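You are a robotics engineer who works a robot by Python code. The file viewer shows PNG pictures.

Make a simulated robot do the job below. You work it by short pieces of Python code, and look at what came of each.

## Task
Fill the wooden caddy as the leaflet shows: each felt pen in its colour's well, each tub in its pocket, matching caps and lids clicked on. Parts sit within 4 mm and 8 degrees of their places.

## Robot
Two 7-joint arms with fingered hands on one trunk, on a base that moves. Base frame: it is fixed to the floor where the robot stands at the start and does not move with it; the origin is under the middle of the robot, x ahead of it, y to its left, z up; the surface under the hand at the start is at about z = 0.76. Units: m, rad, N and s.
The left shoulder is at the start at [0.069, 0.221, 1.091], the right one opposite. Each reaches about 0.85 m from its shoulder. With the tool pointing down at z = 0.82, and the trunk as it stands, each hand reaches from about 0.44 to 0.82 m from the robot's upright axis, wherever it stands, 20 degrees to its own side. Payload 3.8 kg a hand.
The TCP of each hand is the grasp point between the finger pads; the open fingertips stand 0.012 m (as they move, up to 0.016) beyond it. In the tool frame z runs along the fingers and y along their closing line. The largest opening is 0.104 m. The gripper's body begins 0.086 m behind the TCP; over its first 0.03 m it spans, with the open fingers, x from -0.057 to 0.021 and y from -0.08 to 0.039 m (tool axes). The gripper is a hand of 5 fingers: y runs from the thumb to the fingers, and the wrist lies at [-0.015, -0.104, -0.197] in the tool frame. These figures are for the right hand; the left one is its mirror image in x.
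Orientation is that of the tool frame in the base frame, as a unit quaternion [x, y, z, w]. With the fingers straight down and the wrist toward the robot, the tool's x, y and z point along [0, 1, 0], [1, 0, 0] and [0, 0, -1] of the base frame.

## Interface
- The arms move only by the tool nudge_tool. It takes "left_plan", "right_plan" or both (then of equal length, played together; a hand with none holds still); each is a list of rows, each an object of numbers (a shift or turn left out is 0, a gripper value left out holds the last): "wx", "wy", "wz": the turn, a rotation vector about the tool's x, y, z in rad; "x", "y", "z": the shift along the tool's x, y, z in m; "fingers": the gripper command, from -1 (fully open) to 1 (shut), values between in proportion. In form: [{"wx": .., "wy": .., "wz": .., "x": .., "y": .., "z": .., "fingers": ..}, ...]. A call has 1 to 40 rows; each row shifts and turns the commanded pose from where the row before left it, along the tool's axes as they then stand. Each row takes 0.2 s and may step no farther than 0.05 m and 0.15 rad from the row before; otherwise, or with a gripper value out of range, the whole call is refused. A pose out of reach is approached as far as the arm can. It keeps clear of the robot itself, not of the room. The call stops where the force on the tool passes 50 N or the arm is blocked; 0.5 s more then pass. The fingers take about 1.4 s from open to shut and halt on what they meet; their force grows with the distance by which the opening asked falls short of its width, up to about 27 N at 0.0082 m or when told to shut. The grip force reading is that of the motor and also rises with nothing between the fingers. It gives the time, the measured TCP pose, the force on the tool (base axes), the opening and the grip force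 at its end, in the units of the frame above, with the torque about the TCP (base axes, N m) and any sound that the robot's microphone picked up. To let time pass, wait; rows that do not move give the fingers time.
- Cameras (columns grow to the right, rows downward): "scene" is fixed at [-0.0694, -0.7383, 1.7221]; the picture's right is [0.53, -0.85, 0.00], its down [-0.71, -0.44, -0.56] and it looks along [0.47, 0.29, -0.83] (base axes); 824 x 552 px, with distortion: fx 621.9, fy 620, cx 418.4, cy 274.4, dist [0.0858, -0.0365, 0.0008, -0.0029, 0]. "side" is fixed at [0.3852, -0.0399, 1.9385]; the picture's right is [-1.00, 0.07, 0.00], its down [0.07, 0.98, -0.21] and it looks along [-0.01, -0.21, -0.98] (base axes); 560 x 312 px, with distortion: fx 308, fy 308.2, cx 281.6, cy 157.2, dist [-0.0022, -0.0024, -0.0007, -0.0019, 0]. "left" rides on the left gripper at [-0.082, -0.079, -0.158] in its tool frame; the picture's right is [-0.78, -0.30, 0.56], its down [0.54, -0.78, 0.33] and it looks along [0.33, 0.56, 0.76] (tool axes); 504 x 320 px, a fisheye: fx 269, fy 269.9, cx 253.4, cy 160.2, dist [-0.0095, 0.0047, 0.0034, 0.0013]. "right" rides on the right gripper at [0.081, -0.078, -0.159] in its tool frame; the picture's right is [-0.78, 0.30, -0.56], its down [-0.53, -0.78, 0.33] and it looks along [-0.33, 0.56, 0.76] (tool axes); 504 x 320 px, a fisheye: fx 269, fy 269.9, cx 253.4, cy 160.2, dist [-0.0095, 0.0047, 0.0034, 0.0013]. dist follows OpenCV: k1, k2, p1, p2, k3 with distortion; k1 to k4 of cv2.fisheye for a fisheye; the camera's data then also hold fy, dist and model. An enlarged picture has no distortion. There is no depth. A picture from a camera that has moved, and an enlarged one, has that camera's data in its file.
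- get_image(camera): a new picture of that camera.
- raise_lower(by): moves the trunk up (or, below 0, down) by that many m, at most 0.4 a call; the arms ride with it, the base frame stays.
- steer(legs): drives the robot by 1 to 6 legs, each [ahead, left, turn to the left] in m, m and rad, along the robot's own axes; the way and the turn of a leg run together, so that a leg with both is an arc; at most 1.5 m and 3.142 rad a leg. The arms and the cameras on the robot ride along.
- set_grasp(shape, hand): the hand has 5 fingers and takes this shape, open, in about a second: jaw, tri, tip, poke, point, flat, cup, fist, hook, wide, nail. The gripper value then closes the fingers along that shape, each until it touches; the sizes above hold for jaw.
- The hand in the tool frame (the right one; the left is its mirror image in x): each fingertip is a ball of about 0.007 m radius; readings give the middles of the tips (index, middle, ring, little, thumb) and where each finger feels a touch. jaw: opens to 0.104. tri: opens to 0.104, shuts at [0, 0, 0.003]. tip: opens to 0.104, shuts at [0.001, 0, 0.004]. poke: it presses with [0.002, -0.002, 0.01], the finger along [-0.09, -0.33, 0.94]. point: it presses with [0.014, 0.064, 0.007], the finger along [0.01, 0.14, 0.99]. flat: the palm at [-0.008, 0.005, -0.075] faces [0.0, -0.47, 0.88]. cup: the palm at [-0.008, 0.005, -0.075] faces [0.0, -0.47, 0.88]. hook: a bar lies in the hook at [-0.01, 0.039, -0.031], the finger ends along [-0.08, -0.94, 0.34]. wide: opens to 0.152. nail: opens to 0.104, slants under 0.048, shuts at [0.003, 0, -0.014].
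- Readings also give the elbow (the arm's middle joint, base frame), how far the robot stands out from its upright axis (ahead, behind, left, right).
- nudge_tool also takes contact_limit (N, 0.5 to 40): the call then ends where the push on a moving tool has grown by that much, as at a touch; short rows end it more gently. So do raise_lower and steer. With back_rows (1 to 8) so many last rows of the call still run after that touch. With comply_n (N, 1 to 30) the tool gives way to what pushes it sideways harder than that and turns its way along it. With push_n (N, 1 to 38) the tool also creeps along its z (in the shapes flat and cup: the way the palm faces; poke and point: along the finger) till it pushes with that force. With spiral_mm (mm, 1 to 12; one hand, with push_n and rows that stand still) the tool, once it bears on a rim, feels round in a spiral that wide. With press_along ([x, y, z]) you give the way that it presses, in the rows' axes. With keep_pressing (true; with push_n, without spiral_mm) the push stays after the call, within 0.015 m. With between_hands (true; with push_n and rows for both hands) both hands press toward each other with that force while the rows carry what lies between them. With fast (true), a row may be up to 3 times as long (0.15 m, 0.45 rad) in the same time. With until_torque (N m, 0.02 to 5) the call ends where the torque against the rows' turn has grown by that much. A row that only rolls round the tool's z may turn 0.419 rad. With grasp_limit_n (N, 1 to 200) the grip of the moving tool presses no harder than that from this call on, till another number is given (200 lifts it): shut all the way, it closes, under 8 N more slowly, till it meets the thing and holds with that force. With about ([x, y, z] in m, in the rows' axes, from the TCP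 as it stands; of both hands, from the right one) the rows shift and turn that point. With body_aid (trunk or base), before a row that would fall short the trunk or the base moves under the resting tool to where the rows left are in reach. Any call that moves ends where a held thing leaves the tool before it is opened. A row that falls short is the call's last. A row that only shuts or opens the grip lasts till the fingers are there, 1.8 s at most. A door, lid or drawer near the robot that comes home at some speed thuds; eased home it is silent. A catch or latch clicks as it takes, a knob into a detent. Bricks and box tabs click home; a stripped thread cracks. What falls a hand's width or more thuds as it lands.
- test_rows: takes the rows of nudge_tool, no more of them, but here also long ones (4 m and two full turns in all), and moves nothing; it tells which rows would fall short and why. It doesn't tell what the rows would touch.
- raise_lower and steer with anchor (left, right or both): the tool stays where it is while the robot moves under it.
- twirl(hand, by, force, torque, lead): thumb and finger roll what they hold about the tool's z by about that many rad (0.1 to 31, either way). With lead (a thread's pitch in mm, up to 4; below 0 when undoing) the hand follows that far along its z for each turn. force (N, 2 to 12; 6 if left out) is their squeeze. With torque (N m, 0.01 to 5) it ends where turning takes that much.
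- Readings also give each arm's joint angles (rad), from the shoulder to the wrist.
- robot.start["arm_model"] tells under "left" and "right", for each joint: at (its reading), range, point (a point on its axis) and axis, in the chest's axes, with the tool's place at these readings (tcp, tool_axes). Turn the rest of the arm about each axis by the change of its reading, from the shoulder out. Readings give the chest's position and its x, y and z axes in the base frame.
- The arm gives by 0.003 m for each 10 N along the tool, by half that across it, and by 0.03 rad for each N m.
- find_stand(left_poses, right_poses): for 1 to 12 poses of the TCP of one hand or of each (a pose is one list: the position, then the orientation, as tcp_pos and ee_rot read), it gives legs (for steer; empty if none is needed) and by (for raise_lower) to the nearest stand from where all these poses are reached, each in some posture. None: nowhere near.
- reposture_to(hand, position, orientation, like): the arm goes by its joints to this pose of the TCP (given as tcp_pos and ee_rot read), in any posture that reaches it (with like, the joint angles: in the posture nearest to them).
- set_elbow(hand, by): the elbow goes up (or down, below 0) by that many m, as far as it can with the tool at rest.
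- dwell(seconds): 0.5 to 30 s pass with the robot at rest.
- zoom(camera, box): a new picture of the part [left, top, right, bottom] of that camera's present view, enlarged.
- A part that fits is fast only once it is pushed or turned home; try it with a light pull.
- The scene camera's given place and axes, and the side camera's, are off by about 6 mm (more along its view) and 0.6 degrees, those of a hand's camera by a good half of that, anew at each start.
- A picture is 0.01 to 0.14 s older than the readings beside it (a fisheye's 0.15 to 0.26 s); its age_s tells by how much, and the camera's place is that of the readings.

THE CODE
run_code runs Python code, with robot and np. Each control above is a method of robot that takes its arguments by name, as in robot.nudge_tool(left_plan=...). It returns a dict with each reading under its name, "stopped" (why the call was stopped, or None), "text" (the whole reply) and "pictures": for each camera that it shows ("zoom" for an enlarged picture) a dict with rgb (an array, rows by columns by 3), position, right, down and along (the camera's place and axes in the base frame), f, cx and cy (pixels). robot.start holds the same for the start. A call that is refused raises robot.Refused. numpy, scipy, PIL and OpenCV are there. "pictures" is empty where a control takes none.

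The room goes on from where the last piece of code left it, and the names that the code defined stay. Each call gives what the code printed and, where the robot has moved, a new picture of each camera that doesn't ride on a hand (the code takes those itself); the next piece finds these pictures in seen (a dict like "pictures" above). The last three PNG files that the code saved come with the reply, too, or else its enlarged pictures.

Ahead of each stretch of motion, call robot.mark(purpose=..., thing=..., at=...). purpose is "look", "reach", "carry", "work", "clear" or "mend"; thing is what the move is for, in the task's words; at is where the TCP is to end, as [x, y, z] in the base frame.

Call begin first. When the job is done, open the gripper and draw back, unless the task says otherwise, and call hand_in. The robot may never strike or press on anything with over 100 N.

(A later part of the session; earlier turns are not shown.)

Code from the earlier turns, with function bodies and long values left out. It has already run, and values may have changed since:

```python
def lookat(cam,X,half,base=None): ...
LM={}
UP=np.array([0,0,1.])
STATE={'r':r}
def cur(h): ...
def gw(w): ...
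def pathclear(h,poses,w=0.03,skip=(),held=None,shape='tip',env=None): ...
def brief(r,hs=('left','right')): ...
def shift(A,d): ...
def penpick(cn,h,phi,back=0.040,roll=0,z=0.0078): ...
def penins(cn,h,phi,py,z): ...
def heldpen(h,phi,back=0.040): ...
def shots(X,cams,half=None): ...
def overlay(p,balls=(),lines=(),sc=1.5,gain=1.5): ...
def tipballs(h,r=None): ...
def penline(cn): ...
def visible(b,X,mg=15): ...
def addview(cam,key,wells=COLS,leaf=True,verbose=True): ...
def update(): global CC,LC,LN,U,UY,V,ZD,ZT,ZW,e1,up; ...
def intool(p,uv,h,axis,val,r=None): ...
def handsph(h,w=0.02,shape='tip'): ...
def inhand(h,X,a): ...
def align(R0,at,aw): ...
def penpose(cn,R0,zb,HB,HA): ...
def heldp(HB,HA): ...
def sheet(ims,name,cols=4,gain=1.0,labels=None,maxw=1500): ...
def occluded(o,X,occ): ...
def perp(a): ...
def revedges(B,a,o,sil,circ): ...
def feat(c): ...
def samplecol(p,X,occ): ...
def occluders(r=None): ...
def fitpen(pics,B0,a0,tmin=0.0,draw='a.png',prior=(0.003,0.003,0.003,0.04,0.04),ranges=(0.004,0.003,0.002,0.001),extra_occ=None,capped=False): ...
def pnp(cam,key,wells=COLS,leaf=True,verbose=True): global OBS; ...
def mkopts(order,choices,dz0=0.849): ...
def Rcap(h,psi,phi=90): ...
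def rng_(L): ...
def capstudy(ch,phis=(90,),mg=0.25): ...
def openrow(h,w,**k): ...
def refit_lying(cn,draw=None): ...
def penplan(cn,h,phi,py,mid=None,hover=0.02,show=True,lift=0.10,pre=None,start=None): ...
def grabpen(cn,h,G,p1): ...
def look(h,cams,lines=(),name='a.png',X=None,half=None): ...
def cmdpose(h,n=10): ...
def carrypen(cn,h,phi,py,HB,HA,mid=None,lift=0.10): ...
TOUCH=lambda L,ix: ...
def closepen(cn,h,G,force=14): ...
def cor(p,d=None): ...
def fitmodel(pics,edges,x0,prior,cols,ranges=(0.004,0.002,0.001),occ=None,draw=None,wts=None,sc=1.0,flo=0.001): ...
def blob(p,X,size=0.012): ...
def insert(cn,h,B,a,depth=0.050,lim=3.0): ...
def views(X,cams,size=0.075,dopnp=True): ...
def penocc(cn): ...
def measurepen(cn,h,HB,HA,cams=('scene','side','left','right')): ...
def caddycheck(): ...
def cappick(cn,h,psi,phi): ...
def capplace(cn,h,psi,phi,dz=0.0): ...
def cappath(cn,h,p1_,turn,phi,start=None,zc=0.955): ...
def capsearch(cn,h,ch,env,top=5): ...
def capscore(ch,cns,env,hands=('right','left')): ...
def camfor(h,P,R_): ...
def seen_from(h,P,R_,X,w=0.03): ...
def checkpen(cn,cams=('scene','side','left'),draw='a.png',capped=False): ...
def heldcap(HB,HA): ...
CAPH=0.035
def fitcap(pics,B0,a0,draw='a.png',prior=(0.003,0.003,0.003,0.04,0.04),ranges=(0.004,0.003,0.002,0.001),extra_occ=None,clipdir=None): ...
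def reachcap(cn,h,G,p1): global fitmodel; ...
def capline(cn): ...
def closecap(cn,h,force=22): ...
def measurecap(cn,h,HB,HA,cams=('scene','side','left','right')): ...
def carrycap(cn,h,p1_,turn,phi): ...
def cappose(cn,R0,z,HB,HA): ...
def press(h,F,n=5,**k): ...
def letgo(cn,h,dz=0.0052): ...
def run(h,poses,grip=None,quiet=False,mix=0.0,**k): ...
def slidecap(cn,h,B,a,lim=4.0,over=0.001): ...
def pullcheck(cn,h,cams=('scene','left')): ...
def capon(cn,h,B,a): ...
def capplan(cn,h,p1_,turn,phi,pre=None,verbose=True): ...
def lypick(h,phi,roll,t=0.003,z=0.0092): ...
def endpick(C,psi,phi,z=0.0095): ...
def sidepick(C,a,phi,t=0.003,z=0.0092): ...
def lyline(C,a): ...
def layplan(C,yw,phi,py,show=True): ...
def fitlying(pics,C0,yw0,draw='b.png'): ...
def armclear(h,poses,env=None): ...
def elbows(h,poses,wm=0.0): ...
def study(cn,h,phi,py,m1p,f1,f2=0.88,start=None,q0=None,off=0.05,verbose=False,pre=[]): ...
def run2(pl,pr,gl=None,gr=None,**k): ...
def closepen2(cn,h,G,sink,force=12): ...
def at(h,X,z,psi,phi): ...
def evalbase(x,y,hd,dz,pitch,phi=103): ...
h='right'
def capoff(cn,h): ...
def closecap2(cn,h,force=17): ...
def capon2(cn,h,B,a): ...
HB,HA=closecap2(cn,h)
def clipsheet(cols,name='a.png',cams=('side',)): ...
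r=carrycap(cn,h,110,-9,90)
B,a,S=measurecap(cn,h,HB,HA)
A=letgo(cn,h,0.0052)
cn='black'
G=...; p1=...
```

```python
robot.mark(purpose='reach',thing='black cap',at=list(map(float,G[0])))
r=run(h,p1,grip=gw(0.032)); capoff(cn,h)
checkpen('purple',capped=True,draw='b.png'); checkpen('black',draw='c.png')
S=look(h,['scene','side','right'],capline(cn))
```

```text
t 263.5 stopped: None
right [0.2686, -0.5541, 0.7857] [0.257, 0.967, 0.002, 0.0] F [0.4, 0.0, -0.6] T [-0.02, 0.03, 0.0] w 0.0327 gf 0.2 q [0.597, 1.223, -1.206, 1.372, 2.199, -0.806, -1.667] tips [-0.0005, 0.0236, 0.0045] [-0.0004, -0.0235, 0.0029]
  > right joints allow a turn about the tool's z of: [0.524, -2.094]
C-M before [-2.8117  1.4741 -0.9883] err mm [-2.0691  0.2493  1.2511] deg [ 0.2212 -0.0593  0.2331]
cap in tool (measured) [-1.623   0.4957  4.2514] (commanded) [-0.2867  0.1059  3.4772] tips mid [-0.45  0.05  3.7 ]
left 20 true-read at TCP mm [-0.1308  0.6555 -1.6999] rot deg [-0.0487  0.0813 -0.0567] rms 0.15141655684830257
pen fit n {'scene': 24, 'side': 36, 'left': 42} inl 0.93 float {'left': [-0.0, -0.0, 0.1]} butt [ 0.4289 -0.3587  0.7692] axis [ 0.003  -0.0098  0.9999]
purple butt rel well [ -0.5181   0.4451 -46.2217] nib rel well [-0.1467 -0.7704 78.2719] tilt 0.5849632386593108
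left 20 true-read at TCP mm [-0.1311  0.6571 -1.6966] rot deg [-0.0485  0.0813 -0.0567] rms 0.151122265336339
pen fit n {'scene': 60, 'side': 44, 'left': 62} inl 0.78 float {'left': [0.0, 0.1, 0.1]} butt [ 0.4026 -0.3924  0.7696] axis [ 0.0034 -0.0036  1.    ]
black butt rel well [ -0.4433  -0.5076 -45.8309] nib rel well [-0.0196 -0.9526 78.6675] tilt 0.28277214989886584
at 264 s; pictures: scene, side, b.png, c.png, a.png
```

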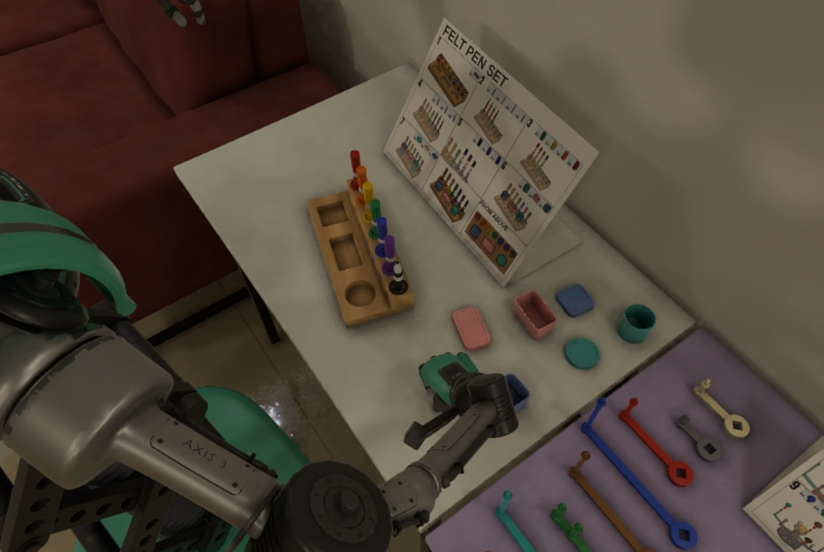

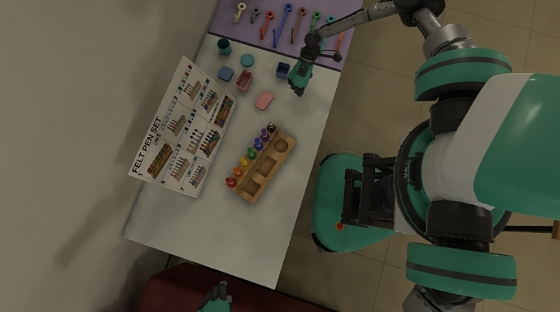

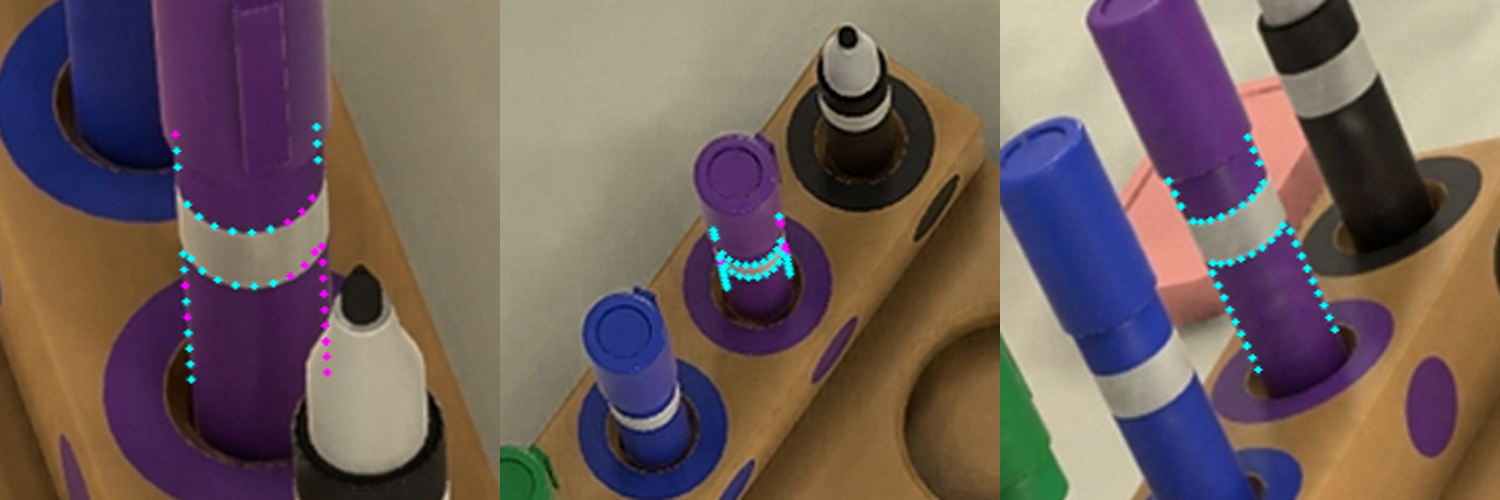

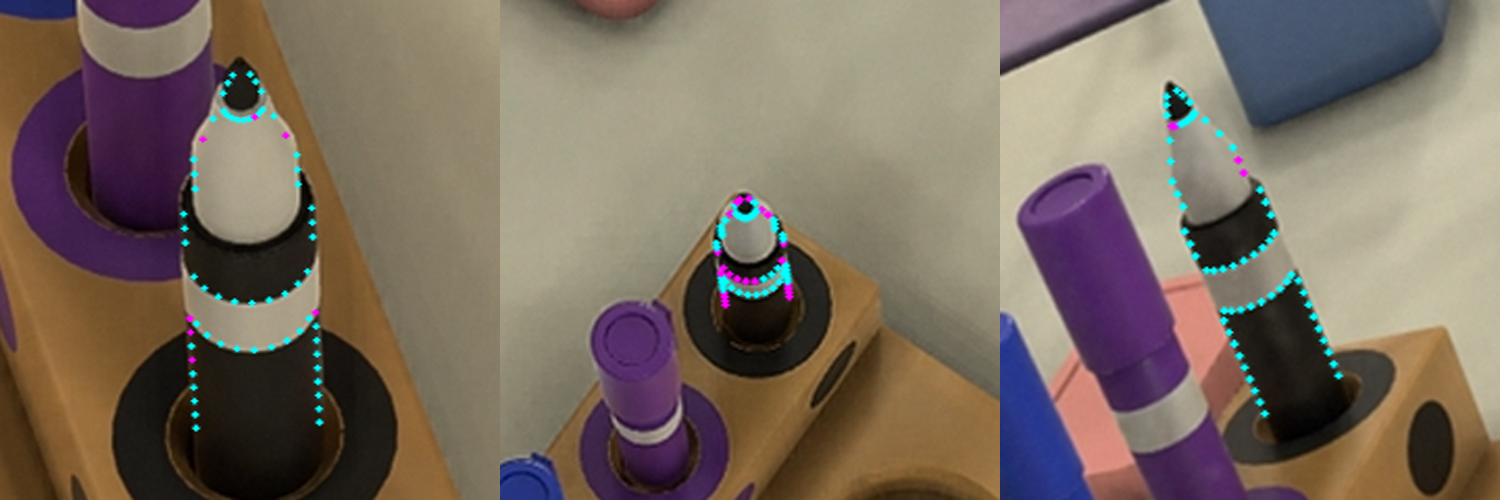

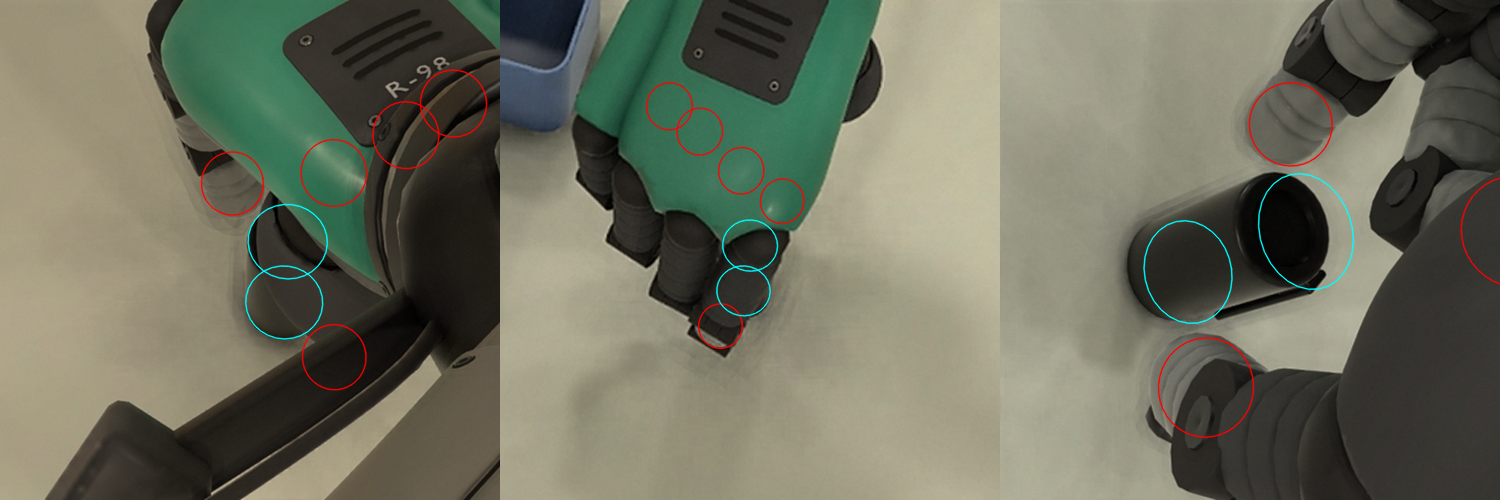

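```python
r=robot.dwell(seconds=0.5); STATE['r']=r; brief(r,(h,)); capoff(cn,h)
X=LM['cap_'+cn]; S={'right':lookat('right',X-UP*0.017,45)}
B,a=fitcap(S,X-UP*CAPH,UP.copy(),draw='b.png',prior=(0.003,0.003,0.0001,0.002,0.002),ranges=(0.003,0.002,0.001)); P,R_=cur(h); print('seen in tool',R_.T@(B+UP*0.021-P)*1000)
S=look(h,['right'],capline(cn))
```

```text
t 264.0 stopped: None
right [0.2686, -0.554, 0.7859] [0.257, 0.967, 0.001, -0.001] F [0.6, -0.5, -0.5] T [0.0, -0.01, 0.0] w 0.0327 gf 0.0 q [0.597, 1.225, -1.206, 1.374, 2.197, -0.805, -1.665] tips [-0.0005, 0.0236, 0.0045] [-0.0004, -0.0235, 0.0029]
  > left_mean force: [0.27, -0.2, 0.11]
  > right_mean force: [0.05, -0.01, -0.01]
cap in tool (measured) [-1.6792  0.419   4.4476] (commanded) [-0.3367  0.1919  3.4881] tips mid [-0.45  0.05  3.7 ]
cap fit n {'right': 49} inl 0.78 float {'right': [-0.2, 0.1, 0.6]} rim [ 0.2688 -0.5539  0.7605] axis [0.0001 0.0002 1.    ]
seen in tool [-0.1527  0.1934  4.445 ]
at 264 s; pictures: scene, side, b.png, a.png
```

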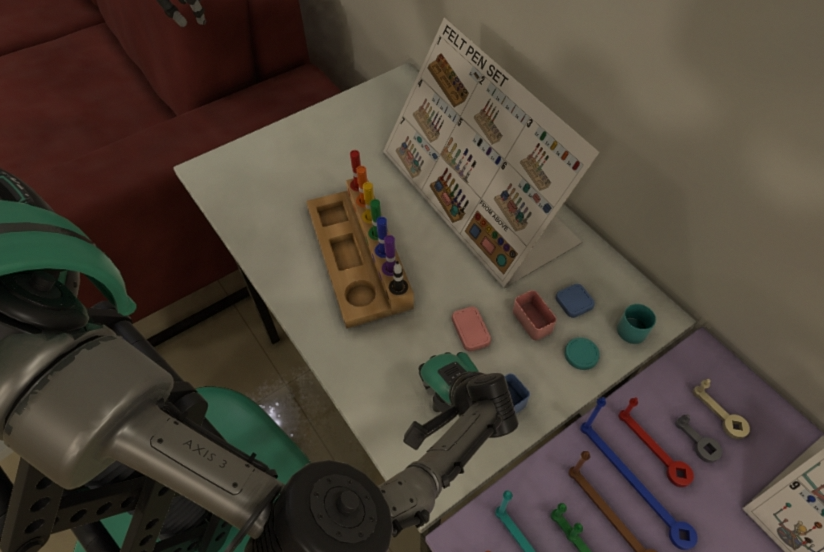

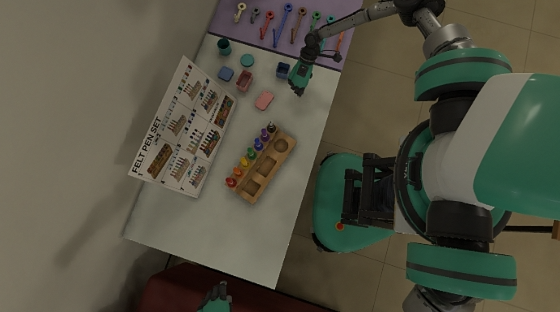

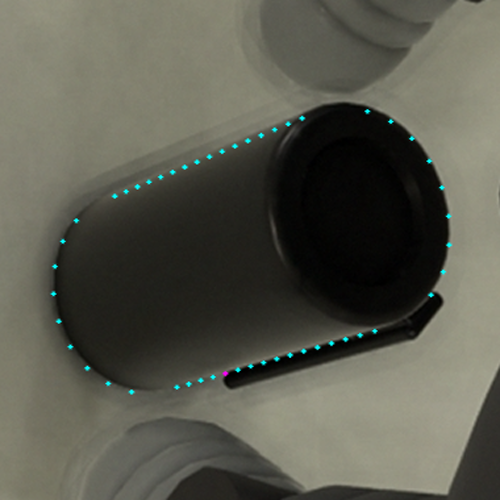

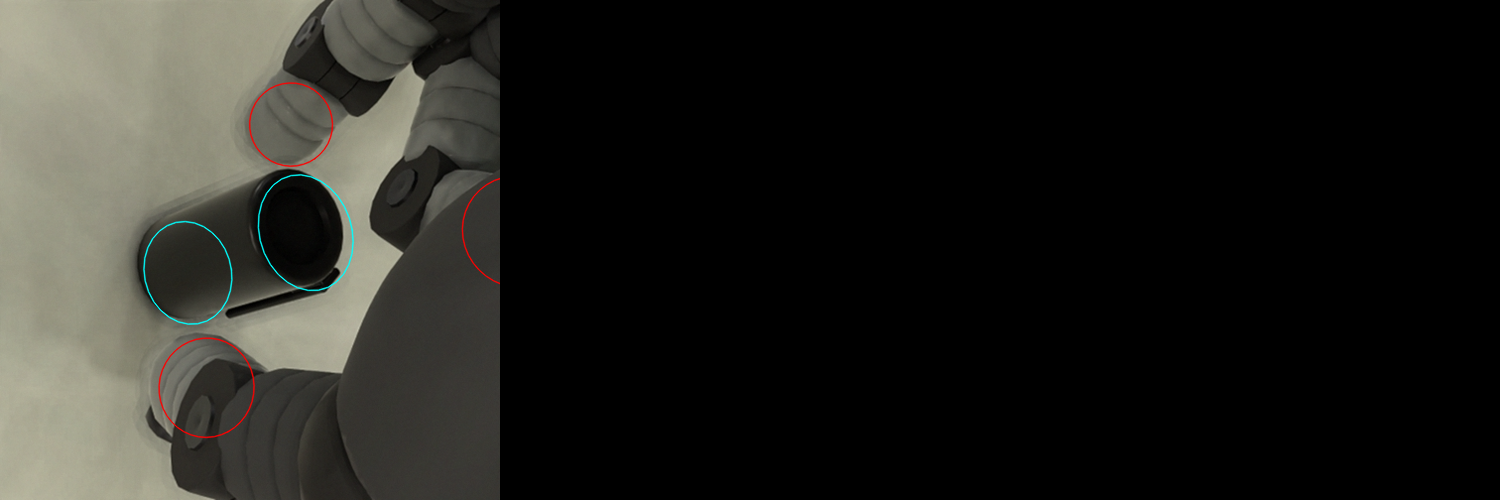

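```python
LM['cap_black'][:2]=B[:2]
HB,HA=closecap2(cn,h); print(HB)
P,R_=cur(h); X=P+R_@HB; th=np.linspace(0,6.3,30); c=np.c_[np.cos(th),np.sin(th),0*th]*0.00875
S=look(h,['scene','right'],[X+c,X+c+UP*CAPH])
```

```text
t 265.7 stopped: None
right [0.2687, -0.554, 0.7859] [0.257, 0.967, 0.001, -0.001] F [-0.2, 0.5, -0.8] T [0.03, 0.0, -0.02] w 0.0091 gf 7.9 q [0.597, 1.225, -1.206, 1.374, 2.197, -0.805, -1.665] tips [0.0008, 0.012, 0.0038] [0.0005, -0.0147, 0.0029]
  > left_mean force: [0.07, -0.03, 0.04]
  > right_mean force: [-0.01, 0.02, 0.23]
  > right_touch: [[-0.0004, 0.0065, 0.0041], -, -, -, [-0.0015, -0.0097, 0.0031]]
  > right joints allow a turn about the tool's z of: [0.524, -2.094]
tip separation 0.0267
[-0.0001 -0.0013  0.0255]
at 266 s; pictures: scene, side, a.png
```

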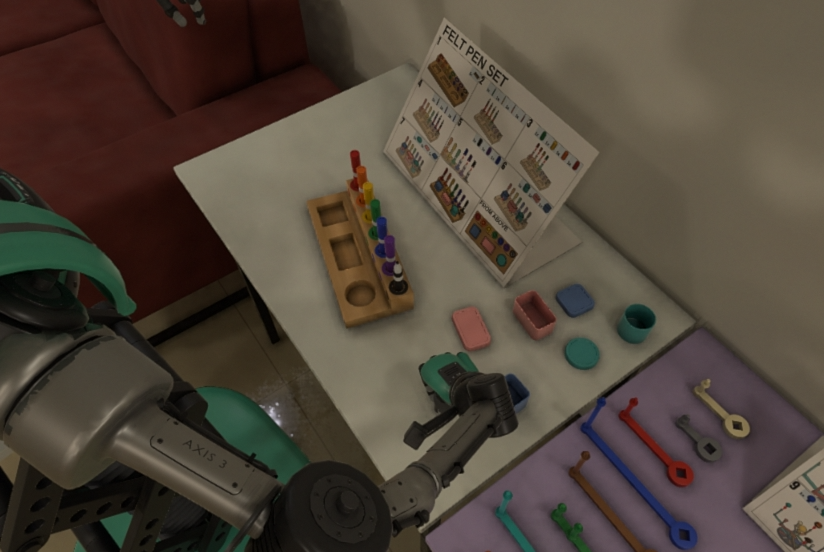

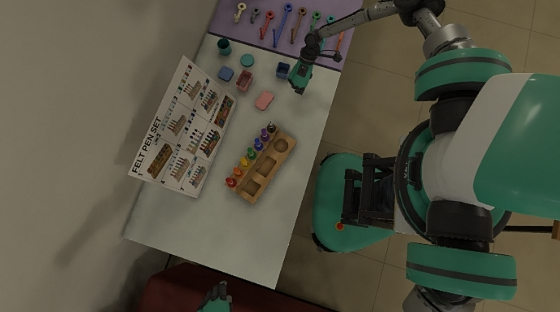

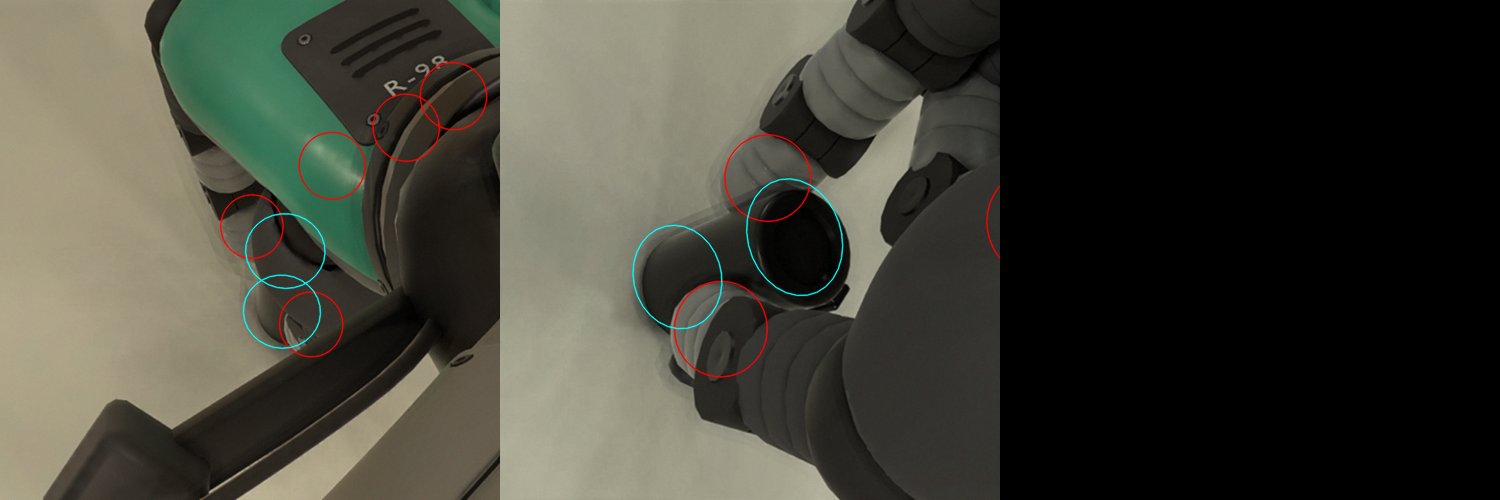

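```python
robot.mark(purpose='mend',thing='black cap',at=list(map(float,cur(h)[0])))
r=openrow(h,0.028); brief(r,(h,))
X=LM['cap_'+cn]; S={'right':lookat('right',X-UP*0.017,45)}
B,a=fitcap(S,X-UP*CAPH,UP.copy(),draw='b.png',prior=(0.003,0.003,0.0001,0.002,0.002),ranges=(0.003,0.002,0.001)); P,R_=cur(h); print('seen in tool',R_.T@(B+UP*0.021-P)*1000)
S=look(h,['scene','right'],capline(cn))
```

```text
t 267.4 stopped: None
right [0.2687, -0.554, 0.7859] [0.257, 0.967, 0.001, -0.001] F [0.1, -0.3, -0.3] T [0.02, 0.01, 0.01] w 0.0313 gf 0.1 q [0.597, 1.225, -1.206, 1.374, 2.197, -0.805, -1.665] tips [-0.0002, 0.0218, 0.0037] [-0.0004, -0.0217, 0.0025]
  > left_mean force: [-0.04, 0.22, 0.08]
  > right_mean force: [-0.05, -0.06, -0.04]
  > right joints allow a turn about the tool's z of: [0.524, -2.094]
cap fit n {'right': 45} inl 1.00 float {'right': [-0.1, -0.3, 1.8]} rim [ 0.2683 -0.557   0.7605] axis [-0.0003 -0.0001  1.    ]
seen in tool [-1.1718 -2.8176  4.426 ]
at 267 s; pictures: scene, side, b.png, a.png
```

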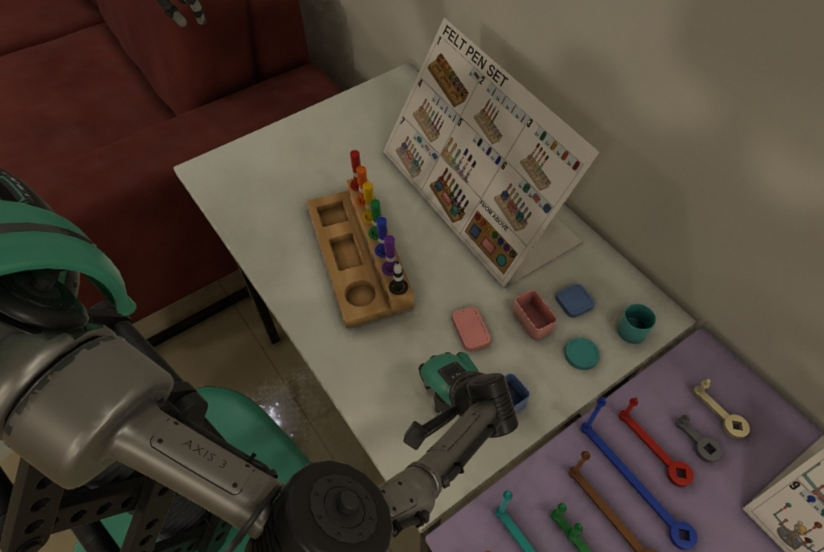

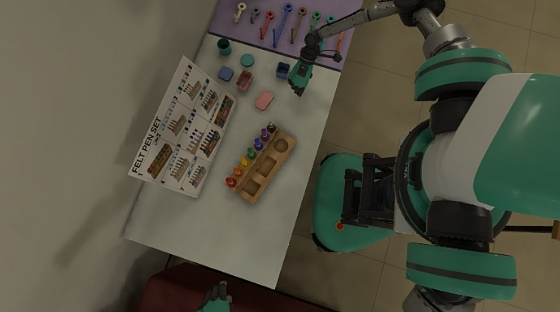

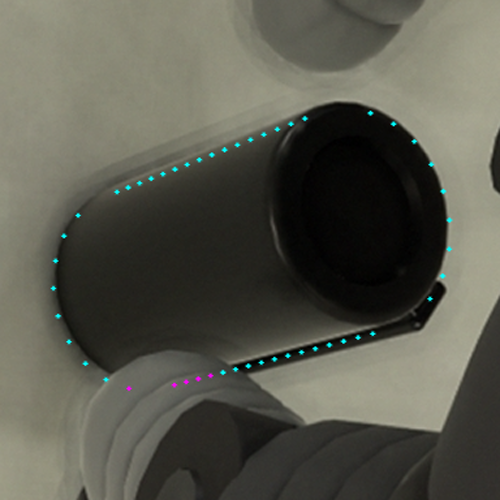

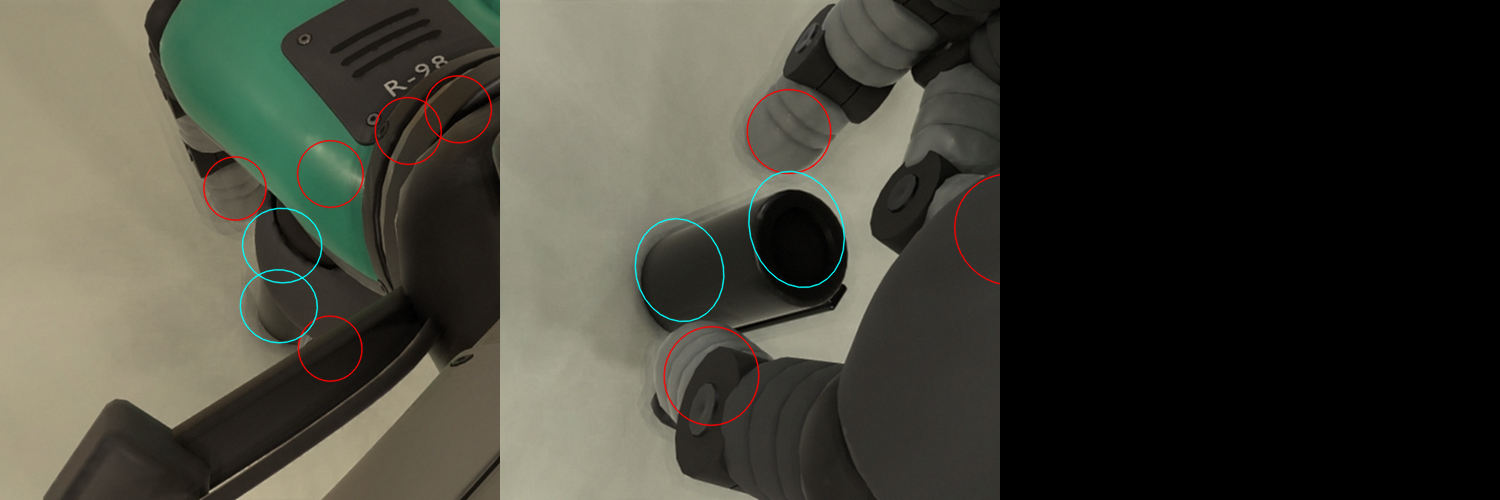

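```python
r=robot.nudge_tool(right_plan=[dict(x=-0.0028,z=0.0005),dict(z=0.0),dict(z=0.0)]); STATE['r']=r; brief(r,(h,))
X=B+UP*CAPH; S={'right':lookat('right',X-UP*0.017,45)}
B2,a=fitcap(S,X-UP*CAPH,UP.copy(),draw='b.png',prior=(0.003,0.003,0.0001,0.002,0.002),ranges=(0.003,0.002,0.001)); P,R_=cur(h); print('seen in tool',R_.T@(B2+UP*0.021-P)*1000)
```

```text
t 268.2 stopped: None
right [0.2726, -0.5551, 0.7859] [0.257, 0.967, 0.001, -0.001] F [-0.7, 0.1, 0.2] T [0.03, 0.04, -0.03] w 0.0312 gf 0.1 q [0.602, 1.213, -1.204, 1.356, 2.196, -0.813, -1.665] tips [-0.0002, 0.0218, 0.0037] [-0.0004, -0.0217, 0.0025]
  > left_mean force: [-0.14, 0.03, -0.43]
  > right_mean force: [-0.32, -0.2, 0.02]
  > right joints allow a turn about the tool's z of: [0.524, -2.094]
cap fit n {'right': 45} inl 0.76 float {'right': [0.1, -0.2, 2.1]} rim [ 0.2694 -0.5584  0.7605] axis [-0.0001 -0.0003  1.    ]
seen in tool [ 1.1101 -4.49    4.4082]
at 268 s; pictures: scene, side, b.png
```

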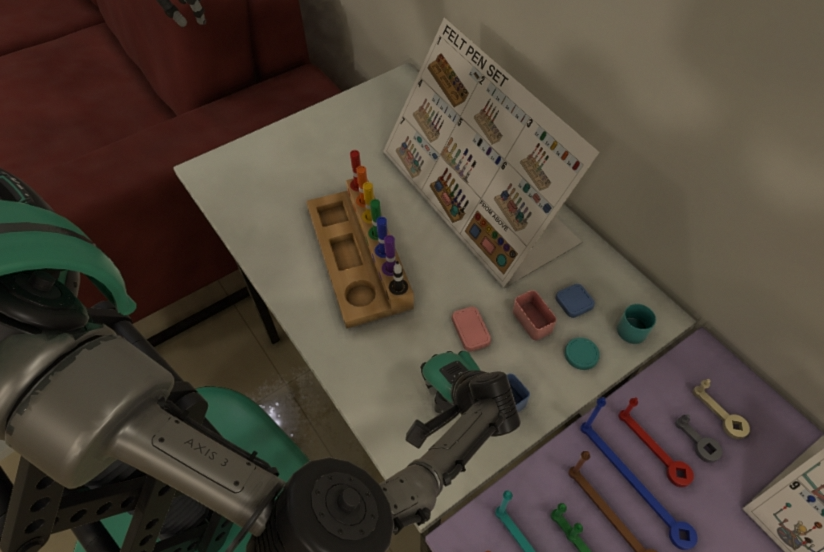

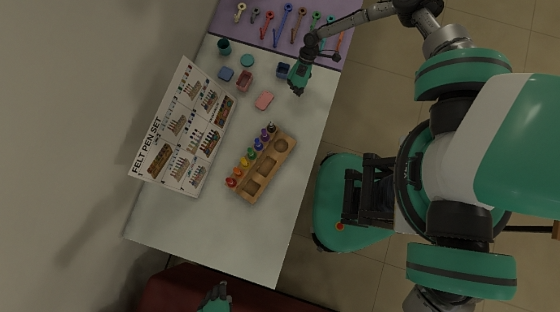

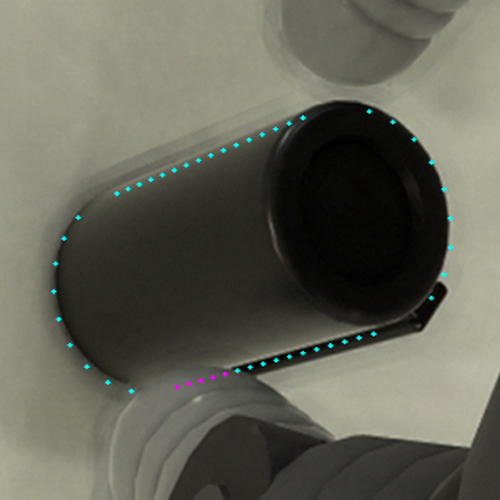

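```python
P,R_=cur(h); LM['cap_black'][:2]=(P+R_@np.array([0.0008,-0.003,0]))[:2]
HB,HA=closecap2(cn,h); print(HB)
P,R_=cur(h); X=P+R_@HB; th=np.linspace(0,6.3,30); c=np.c_[np.cos(th),np.sin(th),0*th]*0.00875
S=look(h,['scene','right'],[X+c,X+c+UP*CAPH])
```

```text
t 269.7 stopped: None
right [0.2724, -0.5553, 0.7859] [0.257, 0.967, 0.001, 0.0] F [0.4, -0.7, 0.3] T [-0.01, 0.01, 0.01] w 0.0164 gf 17.0 q [0.602, 1.215, -1.204, 1.358, 2.196, -0.813, -1.665] tips [0.0006, 0.0106, 0.0027] [-0.002, -0.0148, 0.0017]
  > left_mean force: [0.05, -0.2, 0.09]
  > right_mean force: [0.18, 0.01, 0.05]
  > right_touch: [[0.0011, 0.0068, 0.0026], -, -, -, [-0.0017, -0.0096, 0.0015]]
  > right joints allow a turn about the tool's z of: [0.524, -2.094]
tip separation 0.0254
[ 0.0007 -0.0021  0.0254]
at 270 s; pictures: scene, side, a.png
```

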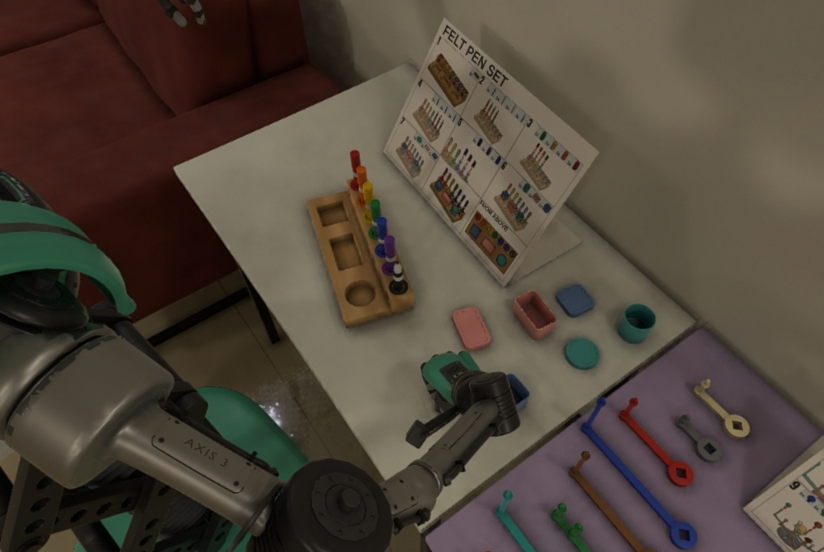

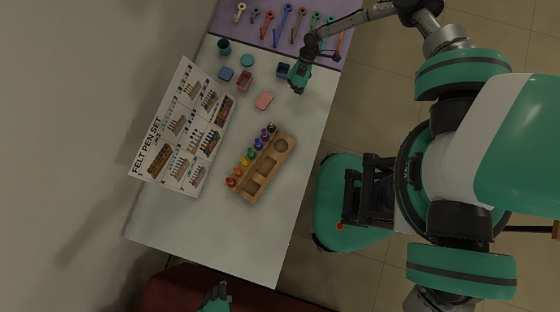

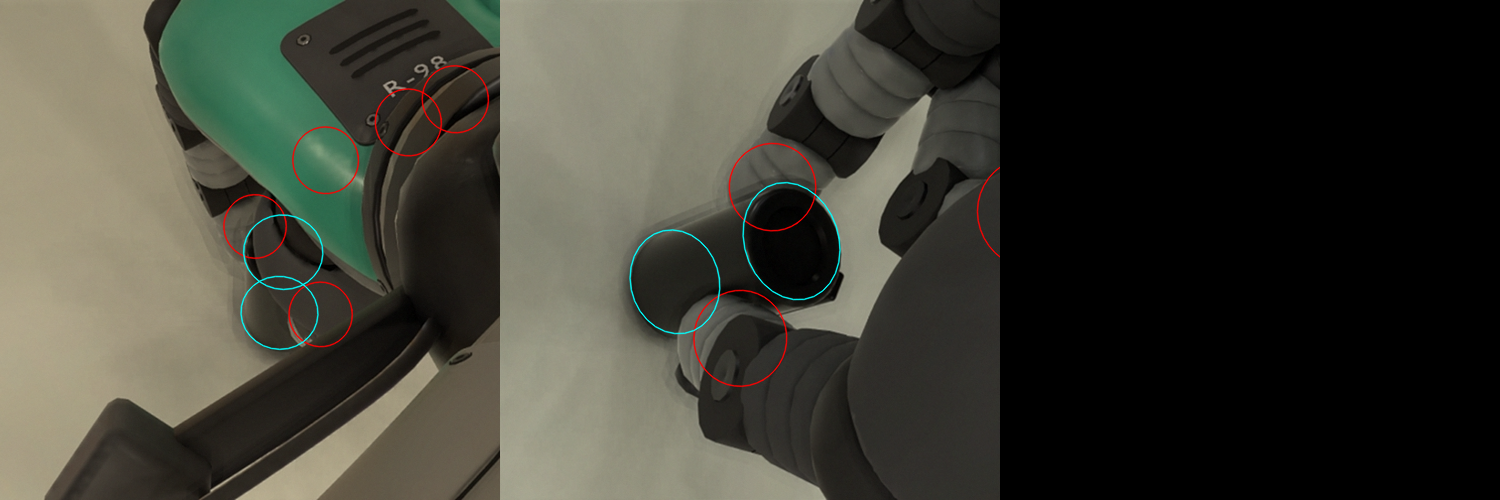

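```python
r=carrycap(cn,h,60,-86,90)
assert not r['stopped']
B,a,S=measurecap(cn,h,HB,HA)
```

```text
every row is in reach
t 273.4 stopped: None
right [0.405, -0.3939, 0.9257] [0.848, 0.53, -0.001, -0.001] F [0.3, -0.5, 1.0] T [-0.01, 0.03, -0.02] w 0.0137 gf 16.5 q [0.813, 0.908, -1.166, 1.995, 0.431, -1.353, 1.326] tips [0.0012, 0.0123, 0.0046] [0.0008, -0.0139, 0.0018]
  > right_touch: [[0.0003, 0.0075, 0.0029], -, -, -, [0.0, -0.0089, 0.0021]]
  > right joints allow a turn about the tool's z of: [1.92, -3.84]
C-M before [ 0.2683 -0.3177 -1.7074] err mm [ 1.8196 -1.5848  0.5511] deg [0.0365 0.1579 0.0108]
left 20 true-read at TCP mm [-0.2908  0.7307 -1.605 ] rot deg [-0.0513  0.0743 -0.0678] rms 0.1497189515605155
right 7 true-read at TCP mm [ 1.5721  0.4111 -0.0622] rot deg [ 0.0585 -0.0672 -0.0371] rms 0.09753480875927745
cap fit n {'scene': 24, 'side': 25, 'left': 40, 'right': 36} inl 0.88 float {'left': [0.3, -0.1, -0.1], 'right': [0.3, -0.3, 0.2]} rim [ 0.4026 -0.3928  0.8999] axis [ 0.0318 -0.034   0.9989]
rim-nib [-0.4031  0.0574  5.7154] tilt 2.6695511758720096 vs predicted [-0.735  -0.4862 -0.3984]
at 273 s; pictures: scene, side, a.png
```

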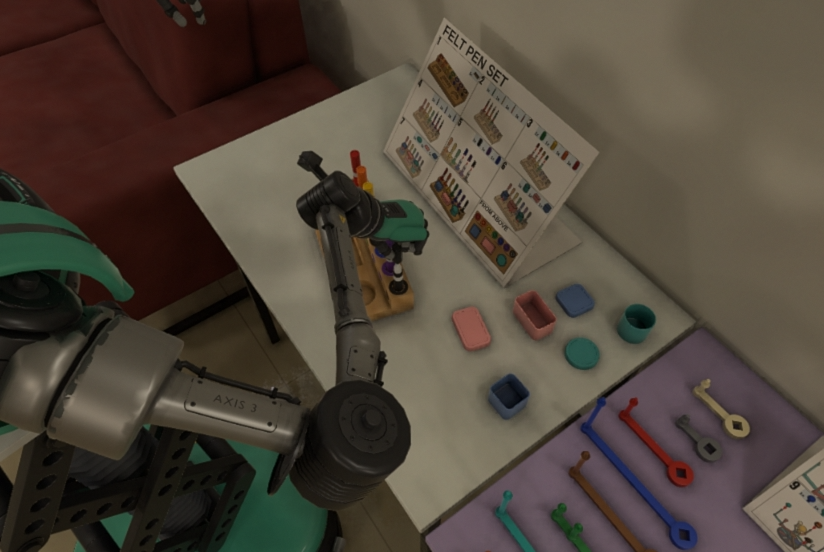

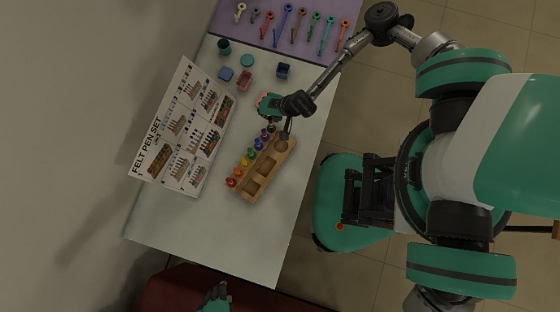

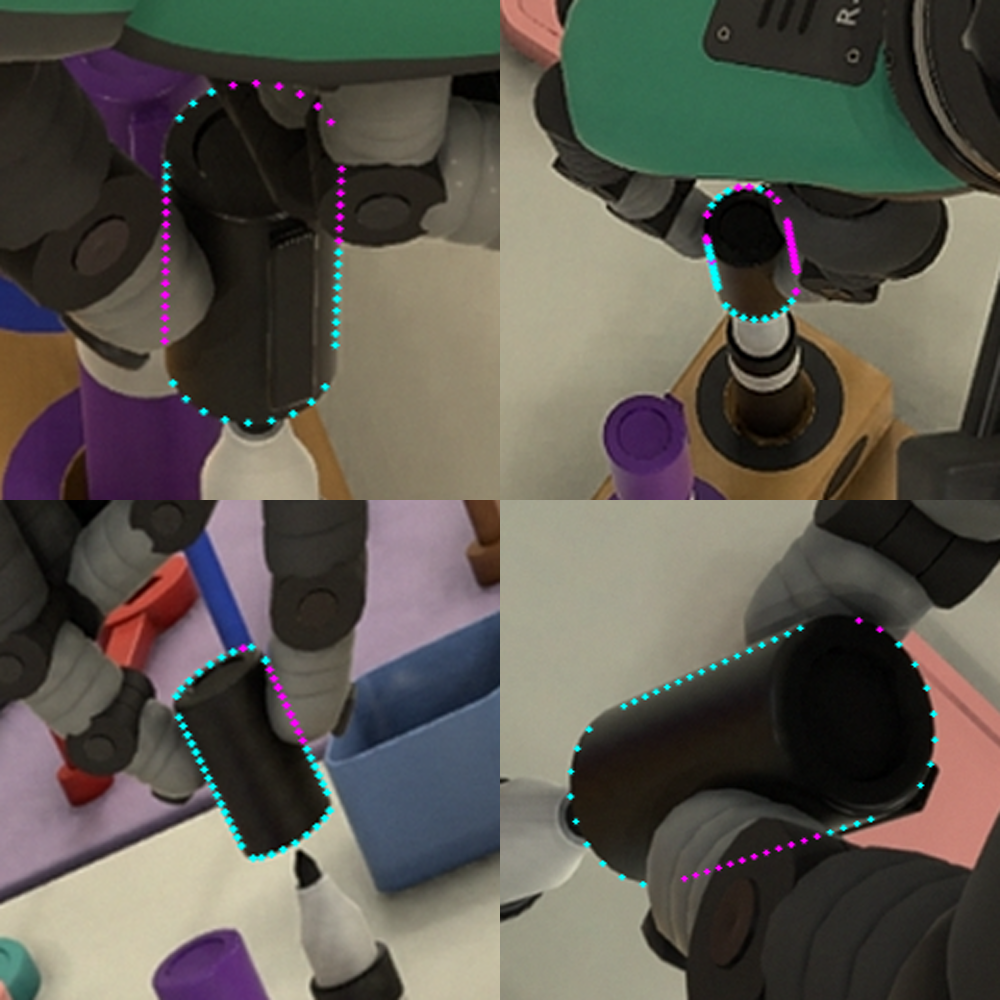

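```python
lift=capon2(cn,h,B,a)
```

```text
t 275.3 stopped: None
right [0.4042, -0.3919, 0.8926] [0.848, 0.53, 0.002, 0.024] F [0.3, -0.5, 2.4] T [0.0, -0.02, 0.01] w 0.0136 gf 17.0 q [0.785, 0.88, -1.236, 1.95, 0.305, -1.307, 1.389] tips [0.0012, 0.0123, 0.0046] [0.0008, -0.0139, 0.0018]
  > right_touch: [[0.0009, 0.0079, 0.0022], -, -, -, [-0.0002, -0.0093, 0.0013]]
  > right joints allow a turn about the tool's z of: [1.92, -3.84]
C-M before [-0.8188  2.2725 -1.2798] err mm [-0.3893  0.7     0.5272] deg [-0.2966  0.0135 -0.0024]
rim rel. seat [-0.4052  0.0896 -0.4732]
t 276.5 stopped: None
right [0.4047, -0.3912, 0.891] [0.848, 0.53, 0.006, 0.027] F [-0.5, -0.2, 11.4] T [-0.02, 0.01, -0.03] w 0.0142 gf 16.8 q [0.778, 0.876, -1.236, 1.943, 0.295, -1.297, 1.393] tips [0.0012, 0.0123, 0.0046] [0.0008, -0.0139, 0.0018]
  > left_mean force: [-0.06, 0.26, 0.09]
  > right_mean force: [-0.38, -0.14, 8.05]
  > right_touch: [[0.0011, 0.0077, 0.003], -, -, -, [0.0001, -0.0087, 0.002]]
  > right joints allow a turn about the tool's z of: [1.92, -3.84]
  > heard: snap
moved mm [ 0.5  0.7 -1.6]
t 277.3 stopped: None
right [0.4043, -0.3921, 0.8971] [0.848, 0.529, 0.003, 0.024] F [0.2, 0.7, -0.9] T [-0.02, -0.04, 0.0] w 0.0139 gf 16.9 q [0.787, 0.881, -1.225, 1.958, 0.312, -1.316, 1.382] tips [0.0012, 0.0123, 0.0046] [0.0008, -0.0139, 0.0018]
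  > right_touch: [[0.0012, 0.0079, 0.0028], -, -, -, [-0.0001, -0.0085, 0.0014]]
  > right joints allow a turn about the tool's z of: [1.92, -4.014]
C-M before [-0.4188 -0.5049 -6.5469] err mm [-0.4 -0.9  0.1] deg [ 0.11    0.4706 -0.1044]
pen fit n {'scene': 41, 'left': 42} inl 0.89 float {'left': [1.3, -0.1, 0.5]} butt [ 0.403  -0.3923  0.7747] axis [0.0046 0.0003 1.    ]
pen lifted by mm 5.29676466055802
at 277 s; pictures: scene, side, b.png
```

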